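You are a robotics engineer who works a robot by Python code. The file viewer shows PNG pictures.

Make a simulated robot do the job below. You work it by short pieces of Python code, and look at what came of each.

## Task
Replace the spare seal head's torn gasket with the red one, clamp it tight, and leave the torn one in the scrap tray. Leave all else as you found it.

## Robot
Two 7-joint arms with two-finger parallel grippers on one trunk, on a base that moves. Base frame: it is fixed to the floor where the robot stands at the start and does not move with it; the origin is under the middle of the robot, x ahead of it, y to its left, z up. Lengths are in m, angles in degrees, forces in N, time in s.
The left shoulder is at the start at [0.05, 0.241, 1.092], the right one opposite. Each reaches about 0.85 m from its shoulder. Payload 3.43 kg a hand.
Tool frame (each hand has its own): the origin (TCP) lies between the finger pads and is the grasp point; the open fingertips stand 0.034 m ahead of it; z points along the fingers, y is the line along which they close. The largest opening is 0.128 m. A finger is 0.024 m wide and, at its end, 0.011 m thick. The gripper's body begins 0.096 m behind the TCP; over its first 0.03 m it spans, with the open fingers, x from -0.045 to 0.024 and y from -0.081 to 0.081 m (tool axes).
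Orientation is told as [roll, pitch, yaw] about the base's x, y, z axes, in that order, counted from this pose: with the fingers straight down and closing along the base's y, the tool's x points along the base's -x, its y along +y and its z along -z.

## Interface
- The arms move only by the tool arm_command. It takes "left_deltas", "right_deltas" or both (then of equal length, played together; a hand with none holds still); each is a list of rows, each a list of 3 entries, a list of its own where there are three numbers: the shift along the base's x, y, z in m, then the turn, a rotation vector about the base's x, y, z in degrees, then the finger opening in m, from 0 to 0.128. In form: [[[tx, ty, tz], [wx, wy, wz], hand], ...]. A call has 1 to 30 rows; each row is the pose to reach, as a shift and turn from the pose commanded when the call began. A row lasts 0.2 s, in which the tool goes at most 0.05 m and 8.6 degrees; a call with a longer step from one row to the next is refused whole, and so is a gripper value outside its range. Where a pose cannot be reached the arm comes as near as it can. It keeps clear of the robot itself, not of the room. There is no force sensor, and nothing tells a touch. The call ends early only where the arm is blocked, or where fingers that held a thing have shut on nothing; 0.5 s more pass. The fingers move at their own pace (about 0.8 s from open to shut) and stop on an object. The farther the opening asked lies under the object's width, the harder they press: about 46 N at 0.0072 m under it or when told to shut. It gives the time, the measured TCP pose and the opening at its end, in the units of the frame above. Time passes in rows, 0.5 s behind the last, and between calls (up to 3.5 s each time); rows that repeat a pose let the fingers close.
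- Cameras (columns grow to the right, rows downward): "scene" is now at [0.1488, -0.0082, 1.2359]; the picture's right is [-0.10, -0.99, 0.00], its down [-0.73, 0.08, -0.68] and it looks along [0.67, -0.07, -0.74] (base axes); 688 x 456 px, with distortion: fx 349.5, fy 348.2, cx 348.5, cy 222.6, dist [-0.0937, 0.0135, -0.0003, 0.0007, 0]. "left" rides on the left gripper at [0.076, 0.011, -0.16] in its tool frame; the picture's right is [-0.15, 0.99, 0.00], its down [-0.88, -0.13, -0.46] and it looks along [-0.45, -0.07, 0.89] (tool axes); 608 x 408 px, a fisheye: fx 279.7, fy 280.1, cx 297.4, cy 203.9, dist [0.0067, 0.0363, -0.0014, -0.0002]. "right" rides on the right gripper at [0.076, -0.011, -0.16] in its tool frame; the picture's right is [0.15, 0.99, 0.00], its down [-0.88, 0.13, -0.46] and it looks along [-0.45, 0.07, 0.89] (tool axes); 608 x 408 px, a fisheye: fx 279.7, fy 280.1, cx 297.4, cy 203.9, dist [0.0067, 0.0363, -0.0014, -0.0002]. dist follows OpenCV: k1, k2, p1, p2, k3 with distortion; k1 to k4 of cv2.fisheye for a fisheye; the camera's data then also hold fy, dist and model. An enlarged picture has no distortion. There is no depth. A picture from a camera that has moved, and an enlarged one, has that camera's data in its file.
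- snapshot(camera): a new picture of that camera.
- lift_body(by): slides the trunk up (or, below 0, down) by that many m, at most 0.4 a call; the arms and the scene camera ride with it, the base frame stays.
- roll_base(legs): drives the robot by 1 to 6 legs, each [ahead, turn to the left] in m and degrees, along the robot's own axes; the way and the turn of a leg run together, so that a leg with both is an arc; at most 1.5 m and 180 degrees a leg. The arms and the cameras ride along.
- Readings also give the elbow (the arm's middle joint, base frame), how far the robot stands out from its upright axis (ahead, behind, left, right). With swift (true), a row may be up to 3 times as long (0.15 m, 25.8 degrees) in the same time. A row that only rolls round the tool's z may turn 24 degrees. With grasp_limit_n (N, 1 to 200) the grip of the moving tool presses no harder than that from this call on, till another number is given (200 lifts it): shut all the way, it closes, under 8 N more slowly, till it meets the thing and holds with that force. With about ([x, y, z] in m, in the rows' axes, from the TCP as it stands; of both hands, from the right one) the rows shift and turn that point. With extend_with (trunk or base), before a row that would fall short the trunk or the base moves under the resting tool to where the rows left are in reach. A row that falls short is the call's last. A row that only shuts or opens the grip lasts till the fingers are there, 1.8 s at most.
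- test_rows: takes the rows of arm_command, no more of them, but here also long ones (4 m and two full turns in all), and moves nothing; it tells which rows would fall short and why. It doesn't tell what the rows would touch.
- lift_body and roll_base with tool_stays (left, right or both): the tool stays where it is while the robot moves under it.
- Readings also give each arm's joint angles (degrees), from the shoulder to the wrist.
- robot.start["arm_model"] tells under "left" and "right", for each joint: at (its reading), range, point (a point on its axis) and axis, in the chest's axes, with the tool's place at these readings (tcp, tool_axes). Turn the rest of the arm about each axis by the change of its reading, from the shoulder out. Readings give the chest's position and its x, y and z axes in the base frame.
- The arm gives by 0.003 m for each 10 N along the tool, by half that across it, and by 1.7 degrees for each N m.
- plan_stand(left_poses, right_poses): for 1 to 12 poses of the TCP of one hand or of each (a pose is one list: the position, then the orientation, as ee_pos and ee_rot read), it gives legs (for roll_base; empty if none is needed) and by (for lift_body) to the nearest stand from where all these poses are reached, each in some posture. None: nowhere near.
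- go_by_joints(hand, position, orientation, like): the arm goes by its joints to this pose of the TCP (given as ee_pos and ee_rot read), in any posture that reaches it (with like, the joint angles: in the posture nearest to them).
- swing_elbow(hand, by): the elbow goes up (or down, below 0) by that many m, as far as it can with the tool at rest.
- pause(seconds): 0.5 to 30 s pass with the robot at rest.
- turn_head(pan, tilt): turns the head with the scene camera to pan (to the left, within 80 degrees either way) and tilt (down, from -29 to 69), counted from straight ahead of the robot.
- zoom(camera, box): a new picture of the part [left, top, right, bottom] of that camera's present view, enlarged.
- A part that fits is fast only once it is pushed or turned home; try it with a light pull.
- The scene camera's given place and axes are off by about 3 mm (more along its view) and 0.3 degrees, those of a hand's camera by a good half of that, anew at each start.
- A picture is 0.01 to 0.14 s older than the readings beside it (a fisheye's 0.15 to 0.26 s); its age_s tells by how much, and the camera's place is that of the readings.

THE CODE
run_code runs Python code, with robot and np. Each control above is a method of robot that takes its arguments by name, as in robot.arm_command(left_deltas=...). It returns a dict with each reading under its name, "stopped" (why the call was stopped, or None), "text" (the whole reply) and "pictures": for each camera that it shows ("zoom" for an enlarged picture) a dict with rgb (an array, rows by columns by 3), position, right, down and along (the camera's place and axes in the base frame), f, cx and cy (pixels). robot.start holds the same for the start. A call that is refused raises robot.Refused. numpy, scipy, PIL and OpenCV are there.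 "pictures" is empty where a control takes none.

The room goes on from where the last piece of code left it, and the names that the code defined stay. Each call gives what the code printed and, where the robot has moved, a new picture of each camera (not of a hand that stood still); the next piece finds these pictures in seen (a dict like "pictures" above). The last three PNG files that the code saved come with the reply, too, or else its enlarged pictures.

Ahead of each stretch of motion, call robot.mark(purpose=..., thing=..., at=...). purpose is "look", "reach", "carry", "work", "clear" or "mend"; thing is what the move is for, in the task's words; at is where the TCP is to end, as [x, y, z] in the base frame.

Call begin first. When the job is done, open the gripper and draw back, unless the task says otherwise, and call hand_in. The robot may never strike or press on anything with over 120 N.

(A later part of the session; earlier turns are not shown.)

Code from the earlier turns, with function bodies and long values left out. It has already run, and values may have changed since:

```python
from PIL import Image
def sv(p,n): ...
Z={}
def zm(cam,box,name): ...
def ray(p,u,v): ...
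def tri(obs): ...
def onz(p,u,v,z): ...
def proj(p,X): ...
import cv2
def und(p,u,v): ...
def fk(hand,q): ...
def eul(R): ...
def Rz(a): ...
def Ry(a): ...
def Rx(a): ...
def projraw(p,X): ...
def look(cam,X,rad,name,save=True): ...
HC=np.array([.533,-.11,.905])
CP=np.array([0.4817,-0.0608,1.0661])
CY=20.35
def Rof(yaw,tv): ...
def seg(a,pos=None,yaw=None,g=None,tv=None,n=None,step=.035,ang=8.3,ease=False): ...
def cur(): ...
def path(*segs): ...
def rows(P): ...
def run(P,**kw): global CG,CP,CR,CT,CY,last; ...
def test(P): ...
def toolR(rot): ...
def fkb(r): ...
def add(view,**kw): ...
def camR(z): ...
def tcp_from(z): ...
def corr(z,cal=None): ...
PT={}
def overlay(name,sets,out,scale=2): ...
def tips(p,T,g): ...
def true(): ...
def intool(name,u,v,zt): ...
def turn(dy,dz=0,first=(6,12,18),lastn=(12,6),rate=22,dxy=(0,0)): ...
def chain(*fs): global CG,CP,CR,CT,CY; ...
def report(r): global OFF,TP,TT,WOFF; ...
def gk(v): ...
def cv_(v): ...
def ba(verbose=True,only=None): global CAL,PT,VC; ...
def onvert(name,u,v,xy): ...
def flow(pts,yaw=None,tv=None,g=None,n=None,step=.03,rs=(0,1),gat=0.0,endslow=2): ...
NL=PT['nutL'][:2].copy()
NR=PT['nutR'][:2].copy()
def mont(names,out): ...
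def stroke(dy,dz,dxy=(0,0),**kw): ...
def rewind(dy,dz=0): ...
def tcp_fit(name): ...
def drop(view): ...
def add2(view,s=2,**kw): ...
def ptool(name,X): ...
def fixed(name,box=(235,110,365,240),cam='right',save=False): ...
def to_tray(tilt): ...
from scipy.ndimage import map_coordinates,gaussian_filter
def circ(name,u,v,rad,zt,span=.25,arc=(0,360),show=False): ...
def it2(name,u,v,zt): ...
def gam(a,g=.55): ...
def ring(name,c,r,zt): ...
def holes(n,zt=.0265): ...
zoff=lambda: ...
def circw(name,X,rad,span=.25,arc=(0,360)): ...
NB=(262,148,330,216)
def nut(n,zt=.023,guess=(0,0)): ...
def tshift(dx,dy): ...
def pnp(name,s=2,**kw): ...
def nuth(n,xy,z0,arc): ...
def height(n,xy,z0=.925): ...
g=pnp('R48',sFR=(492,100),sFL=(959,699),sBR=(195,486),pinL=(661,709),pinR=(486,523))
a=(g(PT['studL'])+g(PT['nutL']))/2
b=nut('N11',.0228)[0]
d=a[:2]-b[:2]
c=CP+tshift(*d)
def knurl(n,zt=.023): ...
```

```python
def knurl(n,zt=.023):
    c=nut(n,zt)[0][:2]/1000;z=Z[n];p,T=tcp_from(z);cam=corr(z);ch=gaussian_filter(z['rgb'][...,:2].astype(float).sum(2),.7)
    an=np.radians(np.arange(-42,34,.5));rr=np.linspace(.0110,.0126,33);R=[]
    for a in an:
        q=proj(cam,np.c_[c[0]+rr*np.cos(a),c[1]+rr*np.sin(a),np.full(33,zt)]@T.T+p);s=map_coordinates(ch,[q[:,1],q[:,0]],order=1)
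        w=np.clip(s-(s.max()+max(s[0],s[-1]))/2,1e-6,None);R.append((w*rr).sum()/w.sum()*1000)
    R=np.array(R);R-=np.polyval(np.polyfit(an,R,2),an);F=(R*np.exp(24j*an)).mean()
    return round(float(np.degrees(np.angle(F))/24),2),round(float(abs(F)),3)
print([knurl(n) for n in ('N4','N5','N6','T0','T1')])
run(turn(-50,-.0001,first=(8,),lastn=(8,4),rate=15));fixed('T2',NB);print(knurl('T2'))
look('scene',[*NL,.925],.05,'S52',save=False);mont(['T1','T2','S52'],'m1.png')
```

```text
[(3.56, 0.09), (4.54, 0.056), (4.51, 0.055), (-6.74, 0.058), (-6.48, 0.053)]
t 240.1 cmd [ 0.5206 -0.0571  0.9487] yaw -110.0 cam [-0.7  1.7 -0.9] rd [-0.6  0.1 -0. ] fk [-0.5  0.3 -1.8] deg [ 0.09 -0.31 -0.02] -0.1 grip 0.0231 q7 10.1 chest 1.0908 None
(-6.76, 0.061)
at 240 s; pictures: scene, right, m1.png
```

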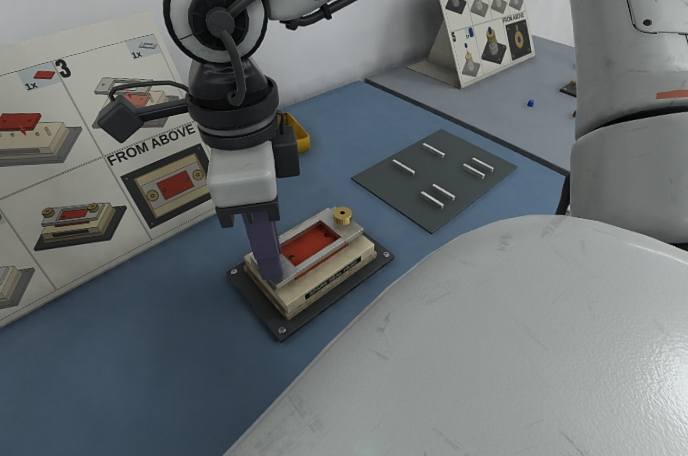

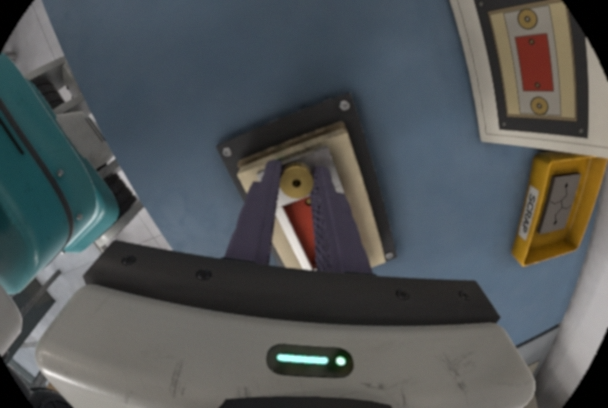

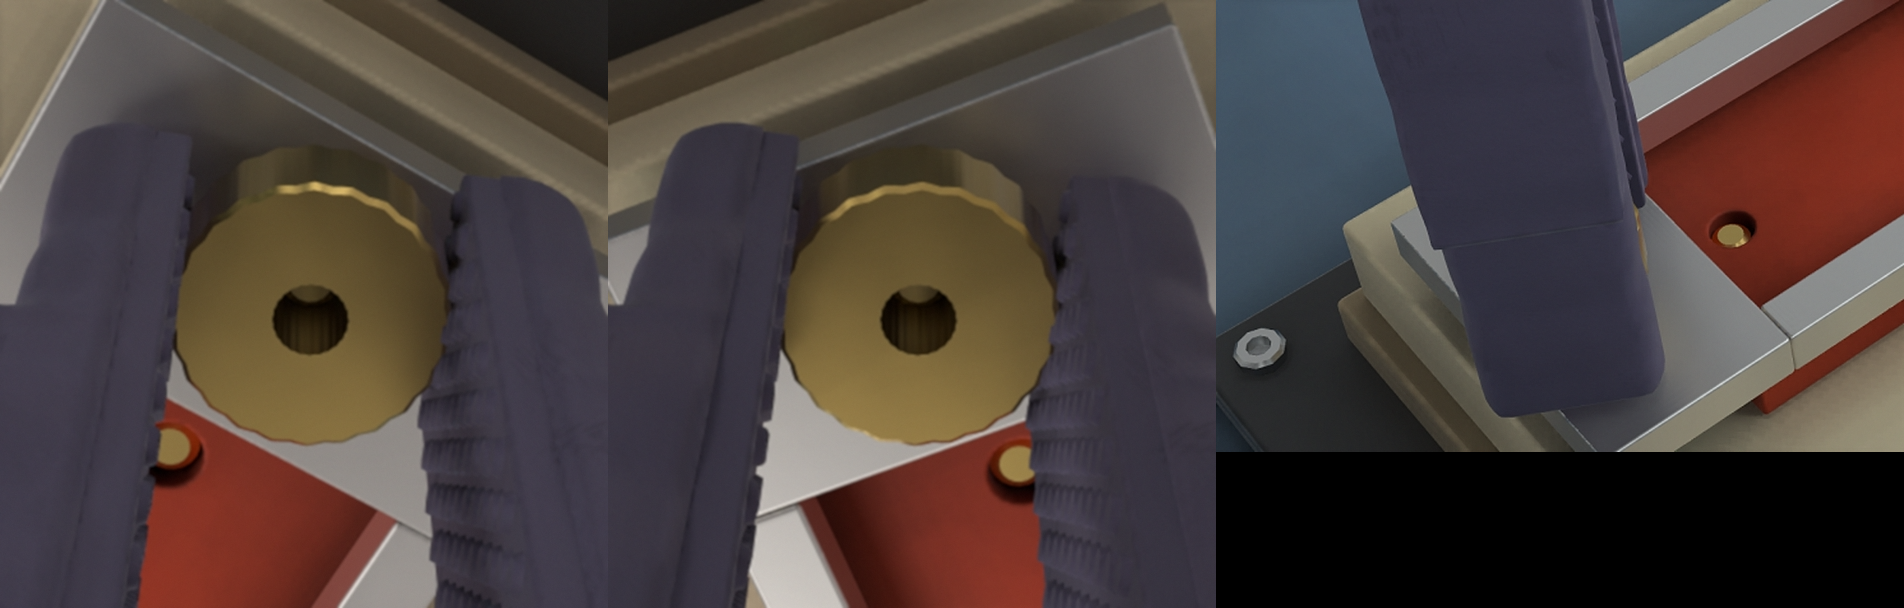

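```python
def tighten(tag,steps,lim):
    fixed(tag+'0',NB);k0=knurl(tag+'0')[0];names=[tag+'0']
    for i,s in enumerate(steps):
        if CY-s<lim: break
        run(turn(-s,-s/360*.001,first=(8,),lastn=(8,4),rate=15));n=tag+str(i+1);fixed(n,NB);k=knurl(n);names.append(n)
        dk=(k[0]-k0+7.5)%15-7.5;k0=k[0];print('   slip',round(dk,2),k,'lag',round(WOFF[2],2))
        if abs(dk)>2 or WOFF[2]>.7: break
    return names
ns=tighten('U',[37,37,37],-265)
look('scene',[*NL,.925],.05,'S53',save=False);mont(ns[-2:]+['S53'],'m1.png')
```

```text
t 241.6 cmd [ 0.5206 -0.0571  0.9486] yaw -147.0 cam [-1.1  2.7 -1. ] rd [-0.9  0.5  0. ] fk [-0.6  0.9 -1.9] deg [-0.21 -0.11 -0.42] -0.4 grip 0.0231 q7 46.0 chest 1.0906 None
   slip -0.22 (-7.0, 0.056) lag -0.42
t 242.9 cmd [ 0.5206 -0.0571  0.9485] yaw -184.0 cam [-0.8  2.2 -1.1] rd [-0.4  0.4  0.1] fk [ 0.5  0.5 -1.4] deg [-0.16  0.25  0.68] 0.7 grip 0.0231 q7 82.1 chest 1.0898 None
   slip -0.97 (7.03, 0.052) lag 0.68
t 244.2 cmd [ 0.5206 -0.0571  0.9484] yaw -221.0 cam [ 0.6  1.9 -1.5] rd [ 1.  -0.3 -1.5] fk [ 0.5  0.3 -0.5] deg [-0.11 -0.02  0.24] 0.2 grip 0.0235 q7 119.2 chest 1.0914 None
   slip -7.29 (-0.26, 0.058) lag 0.24
at 244 s; pictures: scene, right, m1.png
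```

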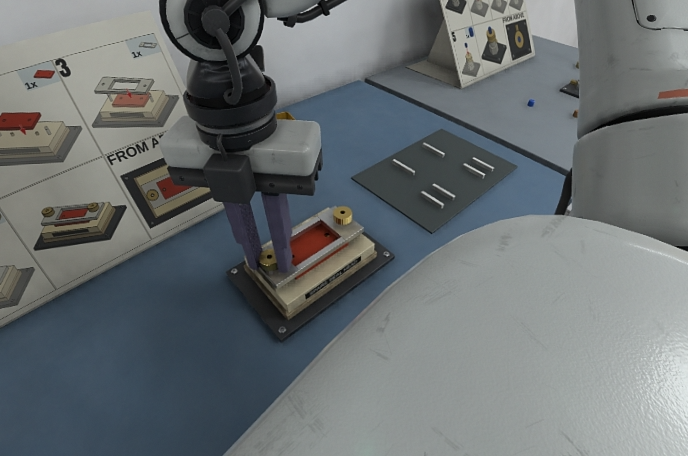

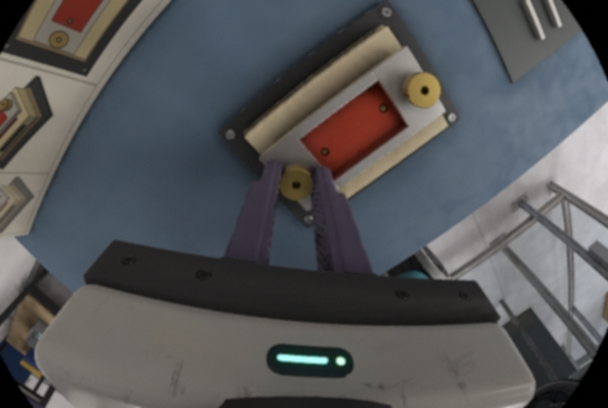

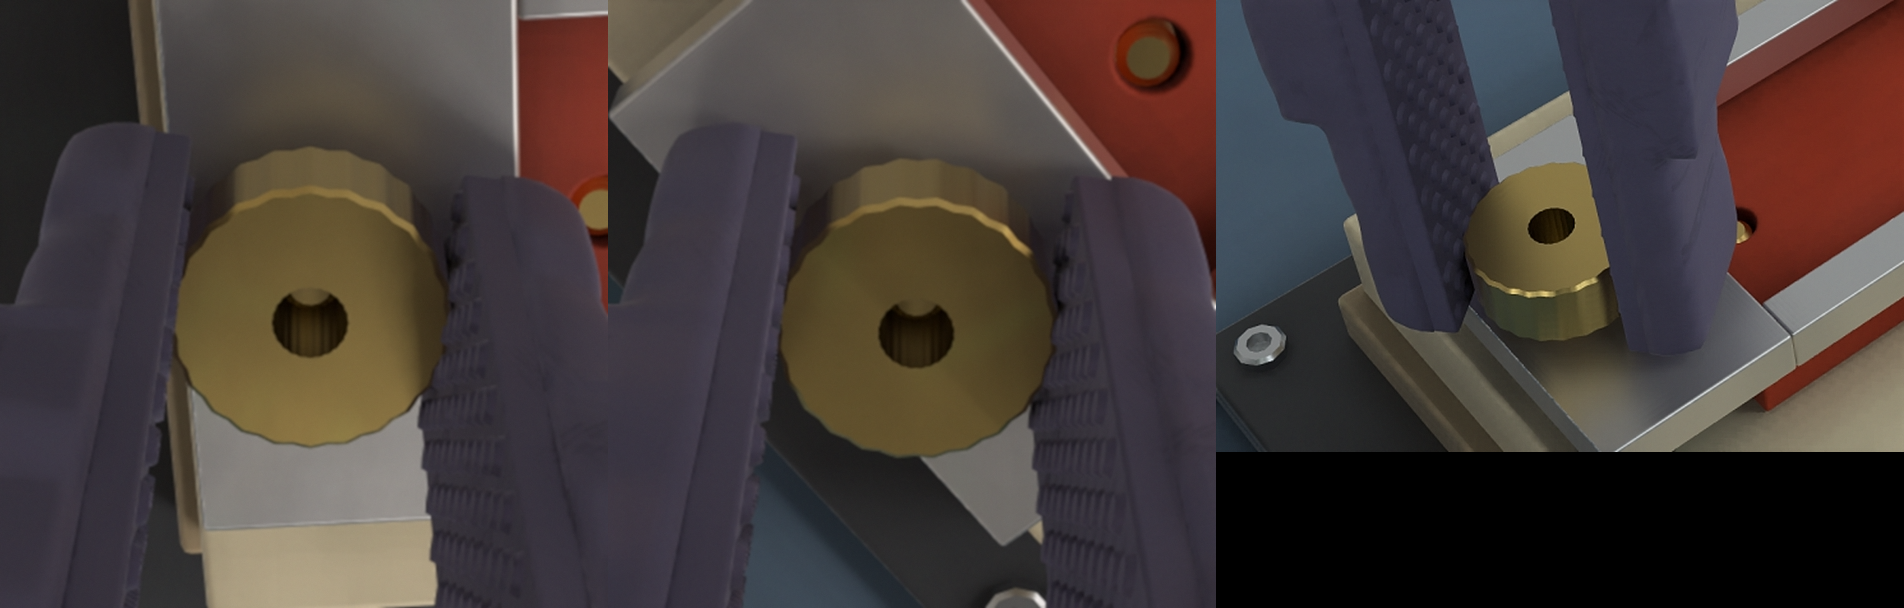

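```python
for n in ('S1','S53'): print(n,height(n,NL))
robot.mark(purpose='clear',thing='left thumb nut',at=[*map(float,NL),.97])
run(path(dict(g=.042,n=1)))
robot.mark(purpose='reach',thing='right thumb nut',at=[*map(float,NR),.947])
x,y=CP[:2];c=np.array([.5400,-.1670])
run(flow([[x,y,.968],[x+.004,y-.025,.979],[c[0]-.004,c[1]+.022,.979],[*c,.968],[*c,.9485]],yaw=20,rs=(0,1),endslow=3,n=29))
fixed('N14',NB);print(nut('N14'));look('scene',HC,.1,'S54h',save=False);mont(['N14','S54h'],'m1.png');print(height('S54h',NL))
```

```text
S1 (array([520.22, -55.65, 924.5 ]), np.float64(3.28), 0.03)
S53 (array([520.16, -55.9 , 924.16]), np.float64(3.3), 0.01)
t 244.7 cmd [ 0.5206 -0.0571  0.9484] yaw -221.0 cam [ 0.6  2.4 -2.1] rd [ 0.6  0.9 -1. ] fk [-0.4  1.  -0.2] deg [-0.21 -0.09  0.22] 0.2 grip 0.0425 q7 119.3 chest 1.0914 None
t 250.9 cmd [ 0.54   -0.167   0.9485] yaw 20.0 cam [-1.2  2.6 -1. ] rd [ 0.4  1.6 -0.8] fk [-0.2  1.2 -0.6] deg [0.24 0.19 0.12] 0.0 grip 0.0425 q7 -130.3 chest 1.0912 None
(array([-0.78, -0.95,  3.31]), 0.02)
(array([520.22, -55.63, 924.23]), np.float64(3.28), 0.03)
at 251 s; pictures: scene, right, m1.png
```

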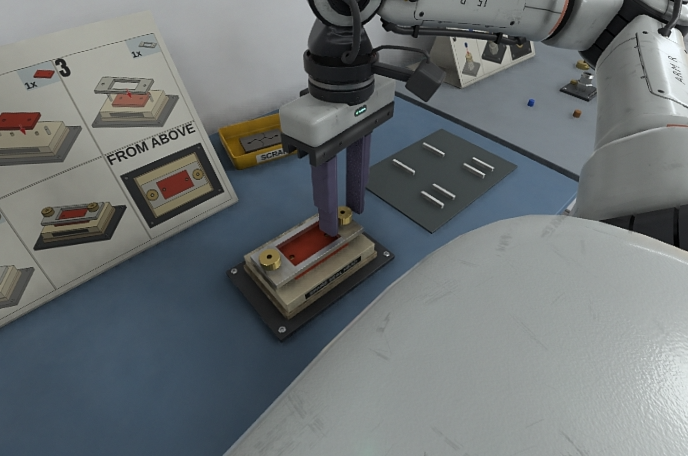

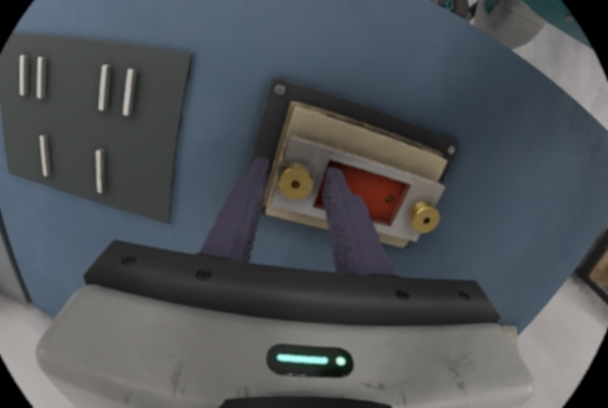

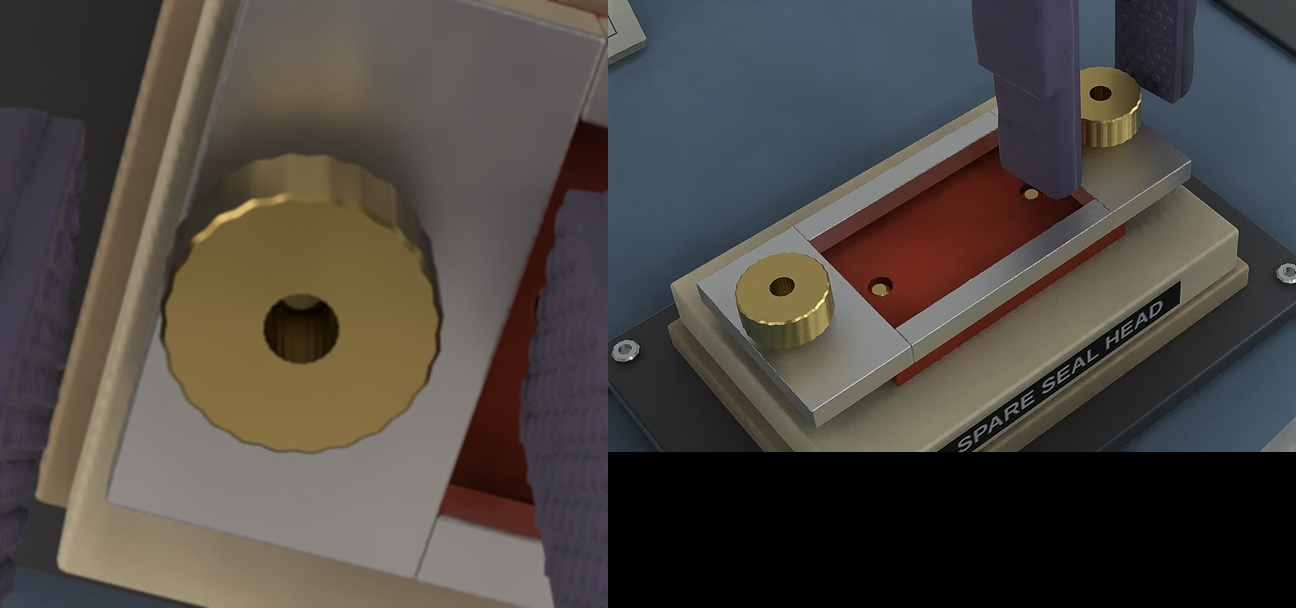

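```python
robot.mark(purpose='work',thing='right thumb nut (tighten)',at=[*map(float,NR),.947])
run(path(dict(pos=CP+tshift(-.3,-.5),g=.034,n=1),dict(g=0,n=1)));fixed('V',NB);print(knurl('V'))
run(turn(-195,-.0005,first=(12,),lastn=(12,5)))
ns=tighten('W',[37,22],-276);print(knurl('W0'))
look('scene',[*NR,.925],.05,'S55',save=False);mont(ns[-2:]+['S55'],'m1.png');print(height('S55',NR))
```

```text
t 251.9 cmd [ 0.5405 -0.1674  0.9485] yaw 20.0 cam [ 0.   1.3 -1.3] rd [ 0.5  0.3 -0.4] fk [-0.1  0.6 -0.8] deg [0.26 0.31 0.08] 0.0 grip 0.0233 q7 -130.6 chest 1.0912 None
(2.52, 0.089)
t 254.5 cmd [ 0.5405 -0.1674  0.948 ] yaw -175.0 cam [-1.4  2.6 -1.7] rd [-0.7  1.1 -0.1] fk [-0.8  0.7 -0.6] deg [-0.17  0.19  0.44] 0.5 grip 0.0233 q7 63.8 chest 1.0912 None
t 255.8 cmd [ 0.5405 -0.1674  0.9479] yaw -212.0 cam [ 0.8  2.9 -0.4] rd [ 1.4  0.6 -1.6] fk [ 0.5  0.4 -0.5] deg [-0.27  0.09 -0.1 ] 0.0 grip 0.0233 q7 101.0 chest 1.0912 None
   slip -2.04 (1.97, 0.057) lag -0.1
(4.01, 0.054)
(array([ 539.45, -165.82,  924.58]), np.float64(3.29), 0.01)
at 256 s; pictures: scene, right, m1.png
```

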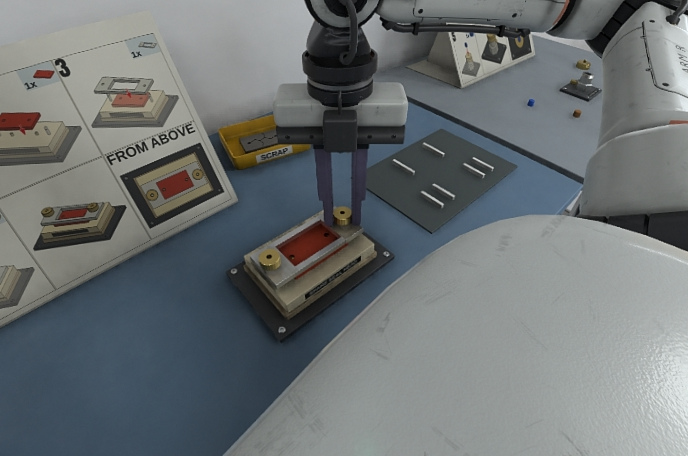

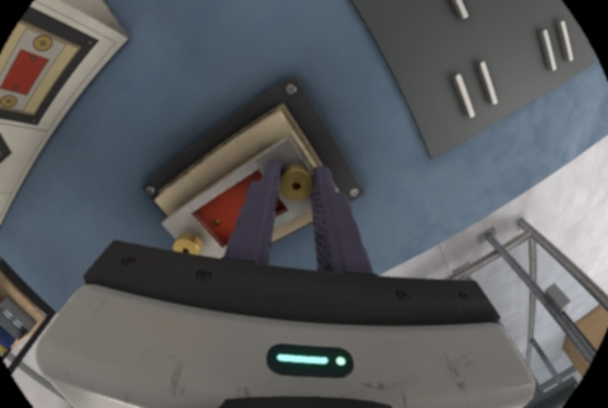

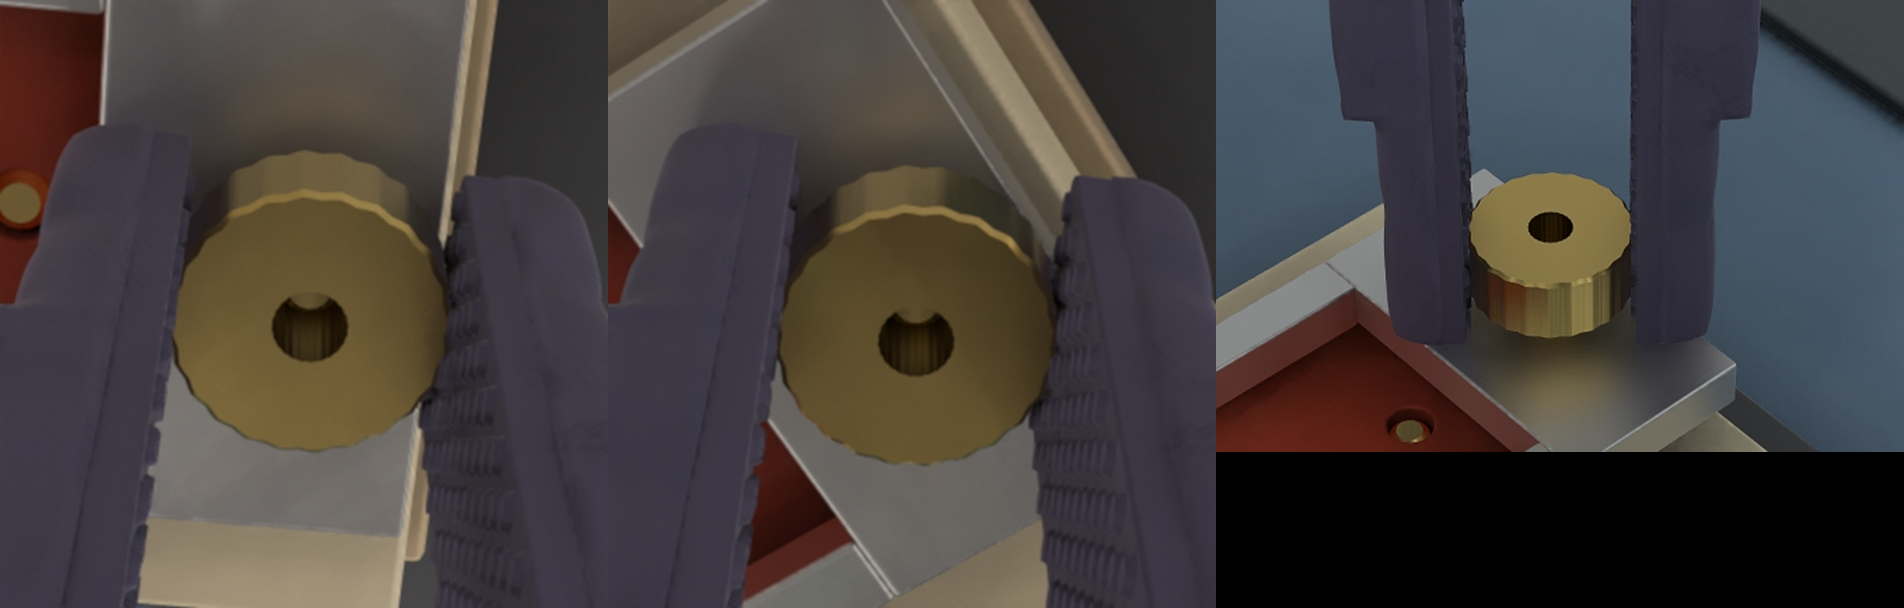

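```python
ns=tighten('X',[20],-276)
look('scene',[*NR,.925],.05,'S56',save=False);print(height('S56',NR))
Image.fromarray(cv2.resize(np.hstack([Z[n]['rgb'][150:360,220:450] for n in ('S55','S56')]),None,fx=3,fy=3,interpolation=cv2.INTER_CUBIC)).save('a.png')
```

```text
Traceback (most recent call last):
  File "code68", line 1, in <module>
    ns=tighten('X',[20],-276)
  File "code65", line 5, in tighten
    run(turn(-s,-s/360*.001,first=(8,),lastn=(8,4),rate=15));n=tag+str(i+1);fixed(n,NB);k=knurl(n);names.append(n)
        ~~~~^^^^^^^^^^^^^^^^^^^^^^^^^^^^^^^^^^^^^^^^^^^^^^^
  File "code19", line 7, in turn
    st=list(first)+[mid/n]*n+list(lastn);c=np.cumsum(st)/a
                    ~~~^~
ZeroDivisionError: division by zero
at 256 s; pictures: 516_zoom.png
```

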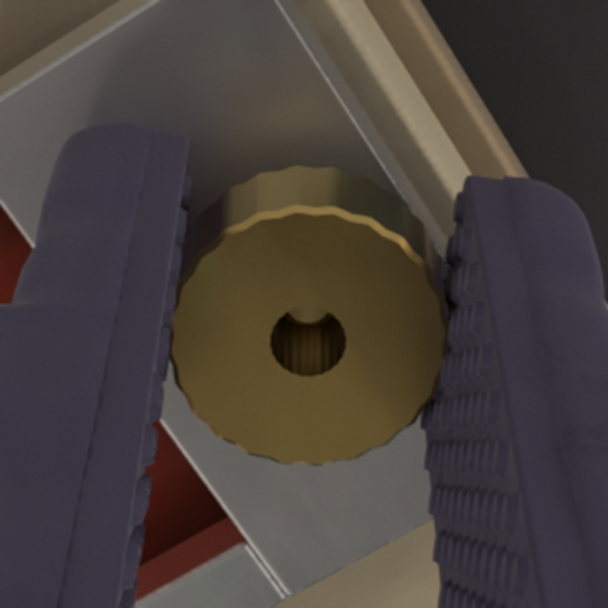

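```python
run(path(dict(yaw=CY-20,n=3)));fixed('X1',NB);print(knurl('X0'),knurl('X1'))
look('scene',[*NR,.925],.05,'S56',save=False);print(height('S56',NR))
Image.fromarray(cv2.resize(np.hstack([Z[n]['rgb'][150:360,220:450] for n in ('S55','S56')]),None,fx=3,fy=3,interpolation=cv2.INTER_CUBIC)).save('a.png')
```

```text
t 256.7 cmd [ 0.5405 -0.1674  0.9479] yaw -232.0 cam [ 0.6  2.7 -1.4] rd [-0.4  0.7 -0.8] fk [-0.5  1.  -0.4] deg [-0.14 -0.01  0.53] 0.7 grip 0.0234 q7 120.4 chest 1.0912 None
(1.98, 0.058) (-2.66, 0.061)
(array([ 539.4 , -165.9 ,  924.67]), np.float64(3.28), 0.02)
at 257 s; pictures: scene, right, a.png
```

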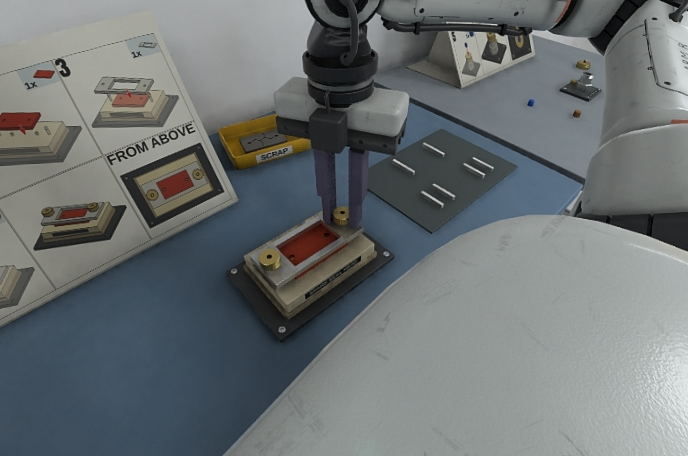

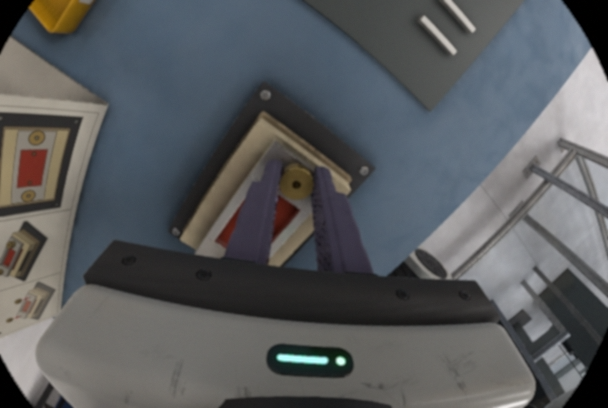

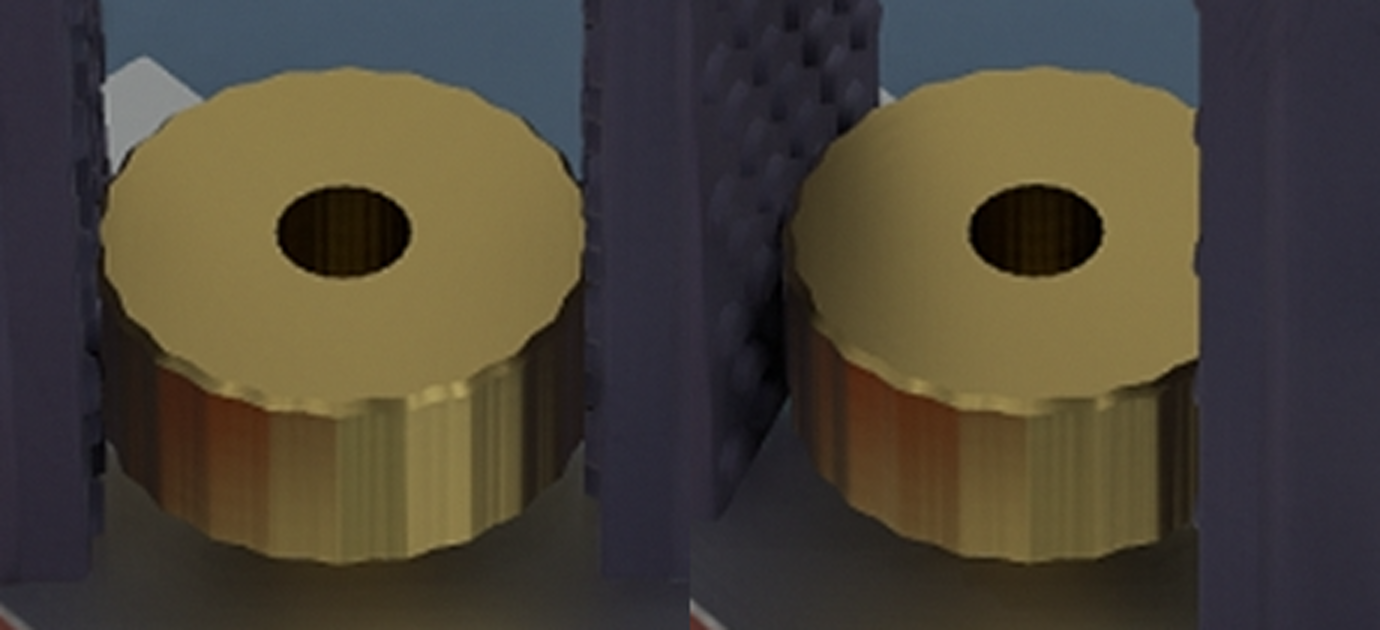

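```python
robot.mark(purpose='clear',thing='spare seal head',at=[.53,-.24,1.05])
run(path(dict(g=.045,n=1)))
x,y=CP[:2]
run(flow([[x,y,.98],[.535,-.19,1.025],[.53,-.24,1.05]],g=.128,gat=.4))
look('scene',HC,.1,'E1',save=False);look('right',HC,.11,'E2',save=False);look('scene',[.86,-.173,.88],.13,'E3');mont(['E1','E2'],'m1.png')
print(height('E1',NR),height('E1',NL),height('S1',NR),height('S1',NL))
```

```text
t 257.5 cmd [ 0.5405 -0.1674  0.9479] yaw -232.0 cam [-0.3  2.8 -1. ] rd [ 0.   3.1 -0.3] fk [ 0.3  1.9 -0.5] deg [-0.17  0.12 -0.03] -0.2 grip 0.0445 q7 121.0 chest 1.0912 None
t 259.5 cmd [ 0.53 -0.24  1.05] yaw -232.0 cam [-3.2  2.6 -1.5] rd [-1.   1.9 -0.4] fk [-1.   1.5 -0.1] deg [0.01 0.06 0.02] -0.1 grip 0.1278 q7 112.4 chest 1.091 None
(array([ 539.43, -165.84,  924.57]), np.float64(3.24), 0.04) (array([520.19, -55.79, 924.22]), np.float64(3.28), 0.03) (array([ 539.48, -165.75,  924.81]), np.float64(3.23), 0.04) (array([520.22, -55.65, 924.5 ]), np.float64(3.28), 0.03)
at 260 s; pictures: scene, right, E3.png, m1.png
```

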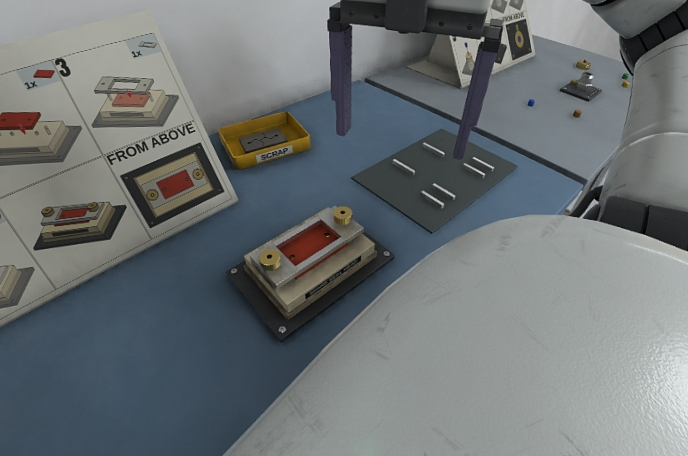

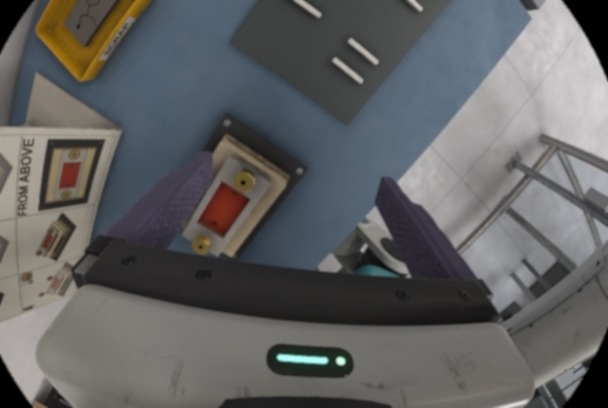

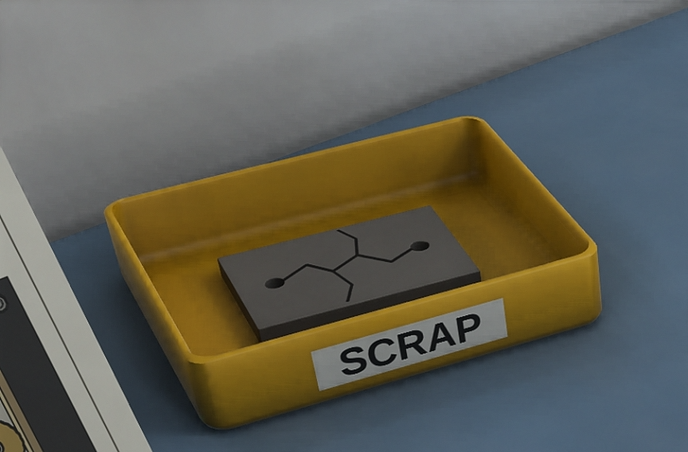

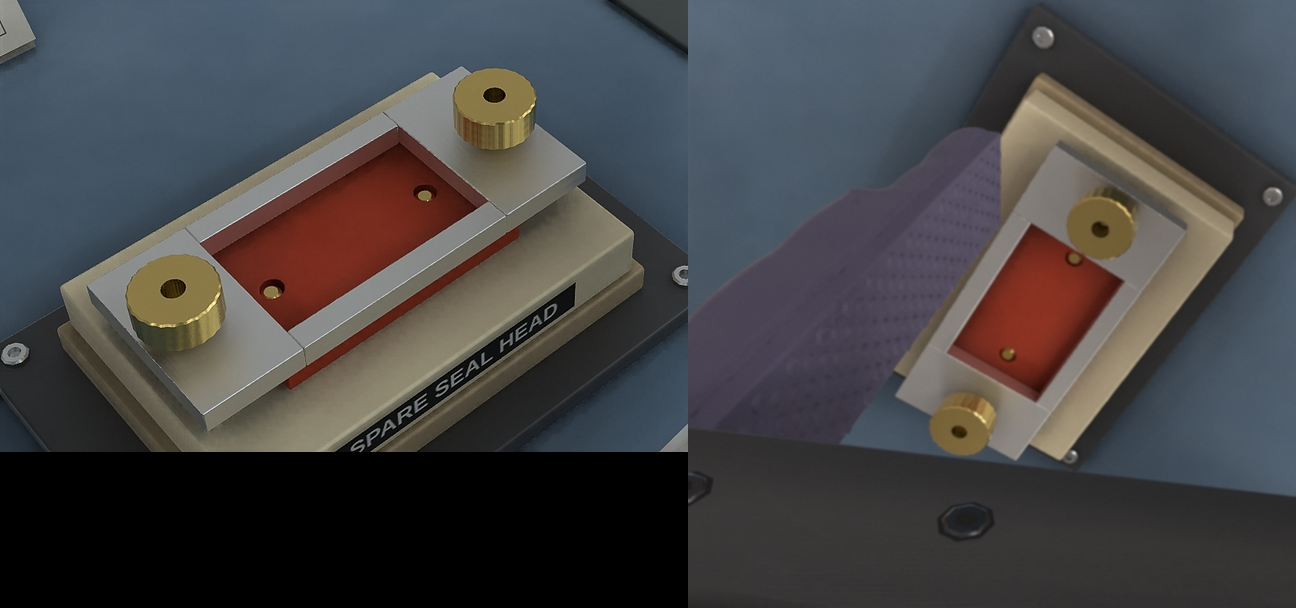

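Request:
hand_in()

```text
Handed in.
```

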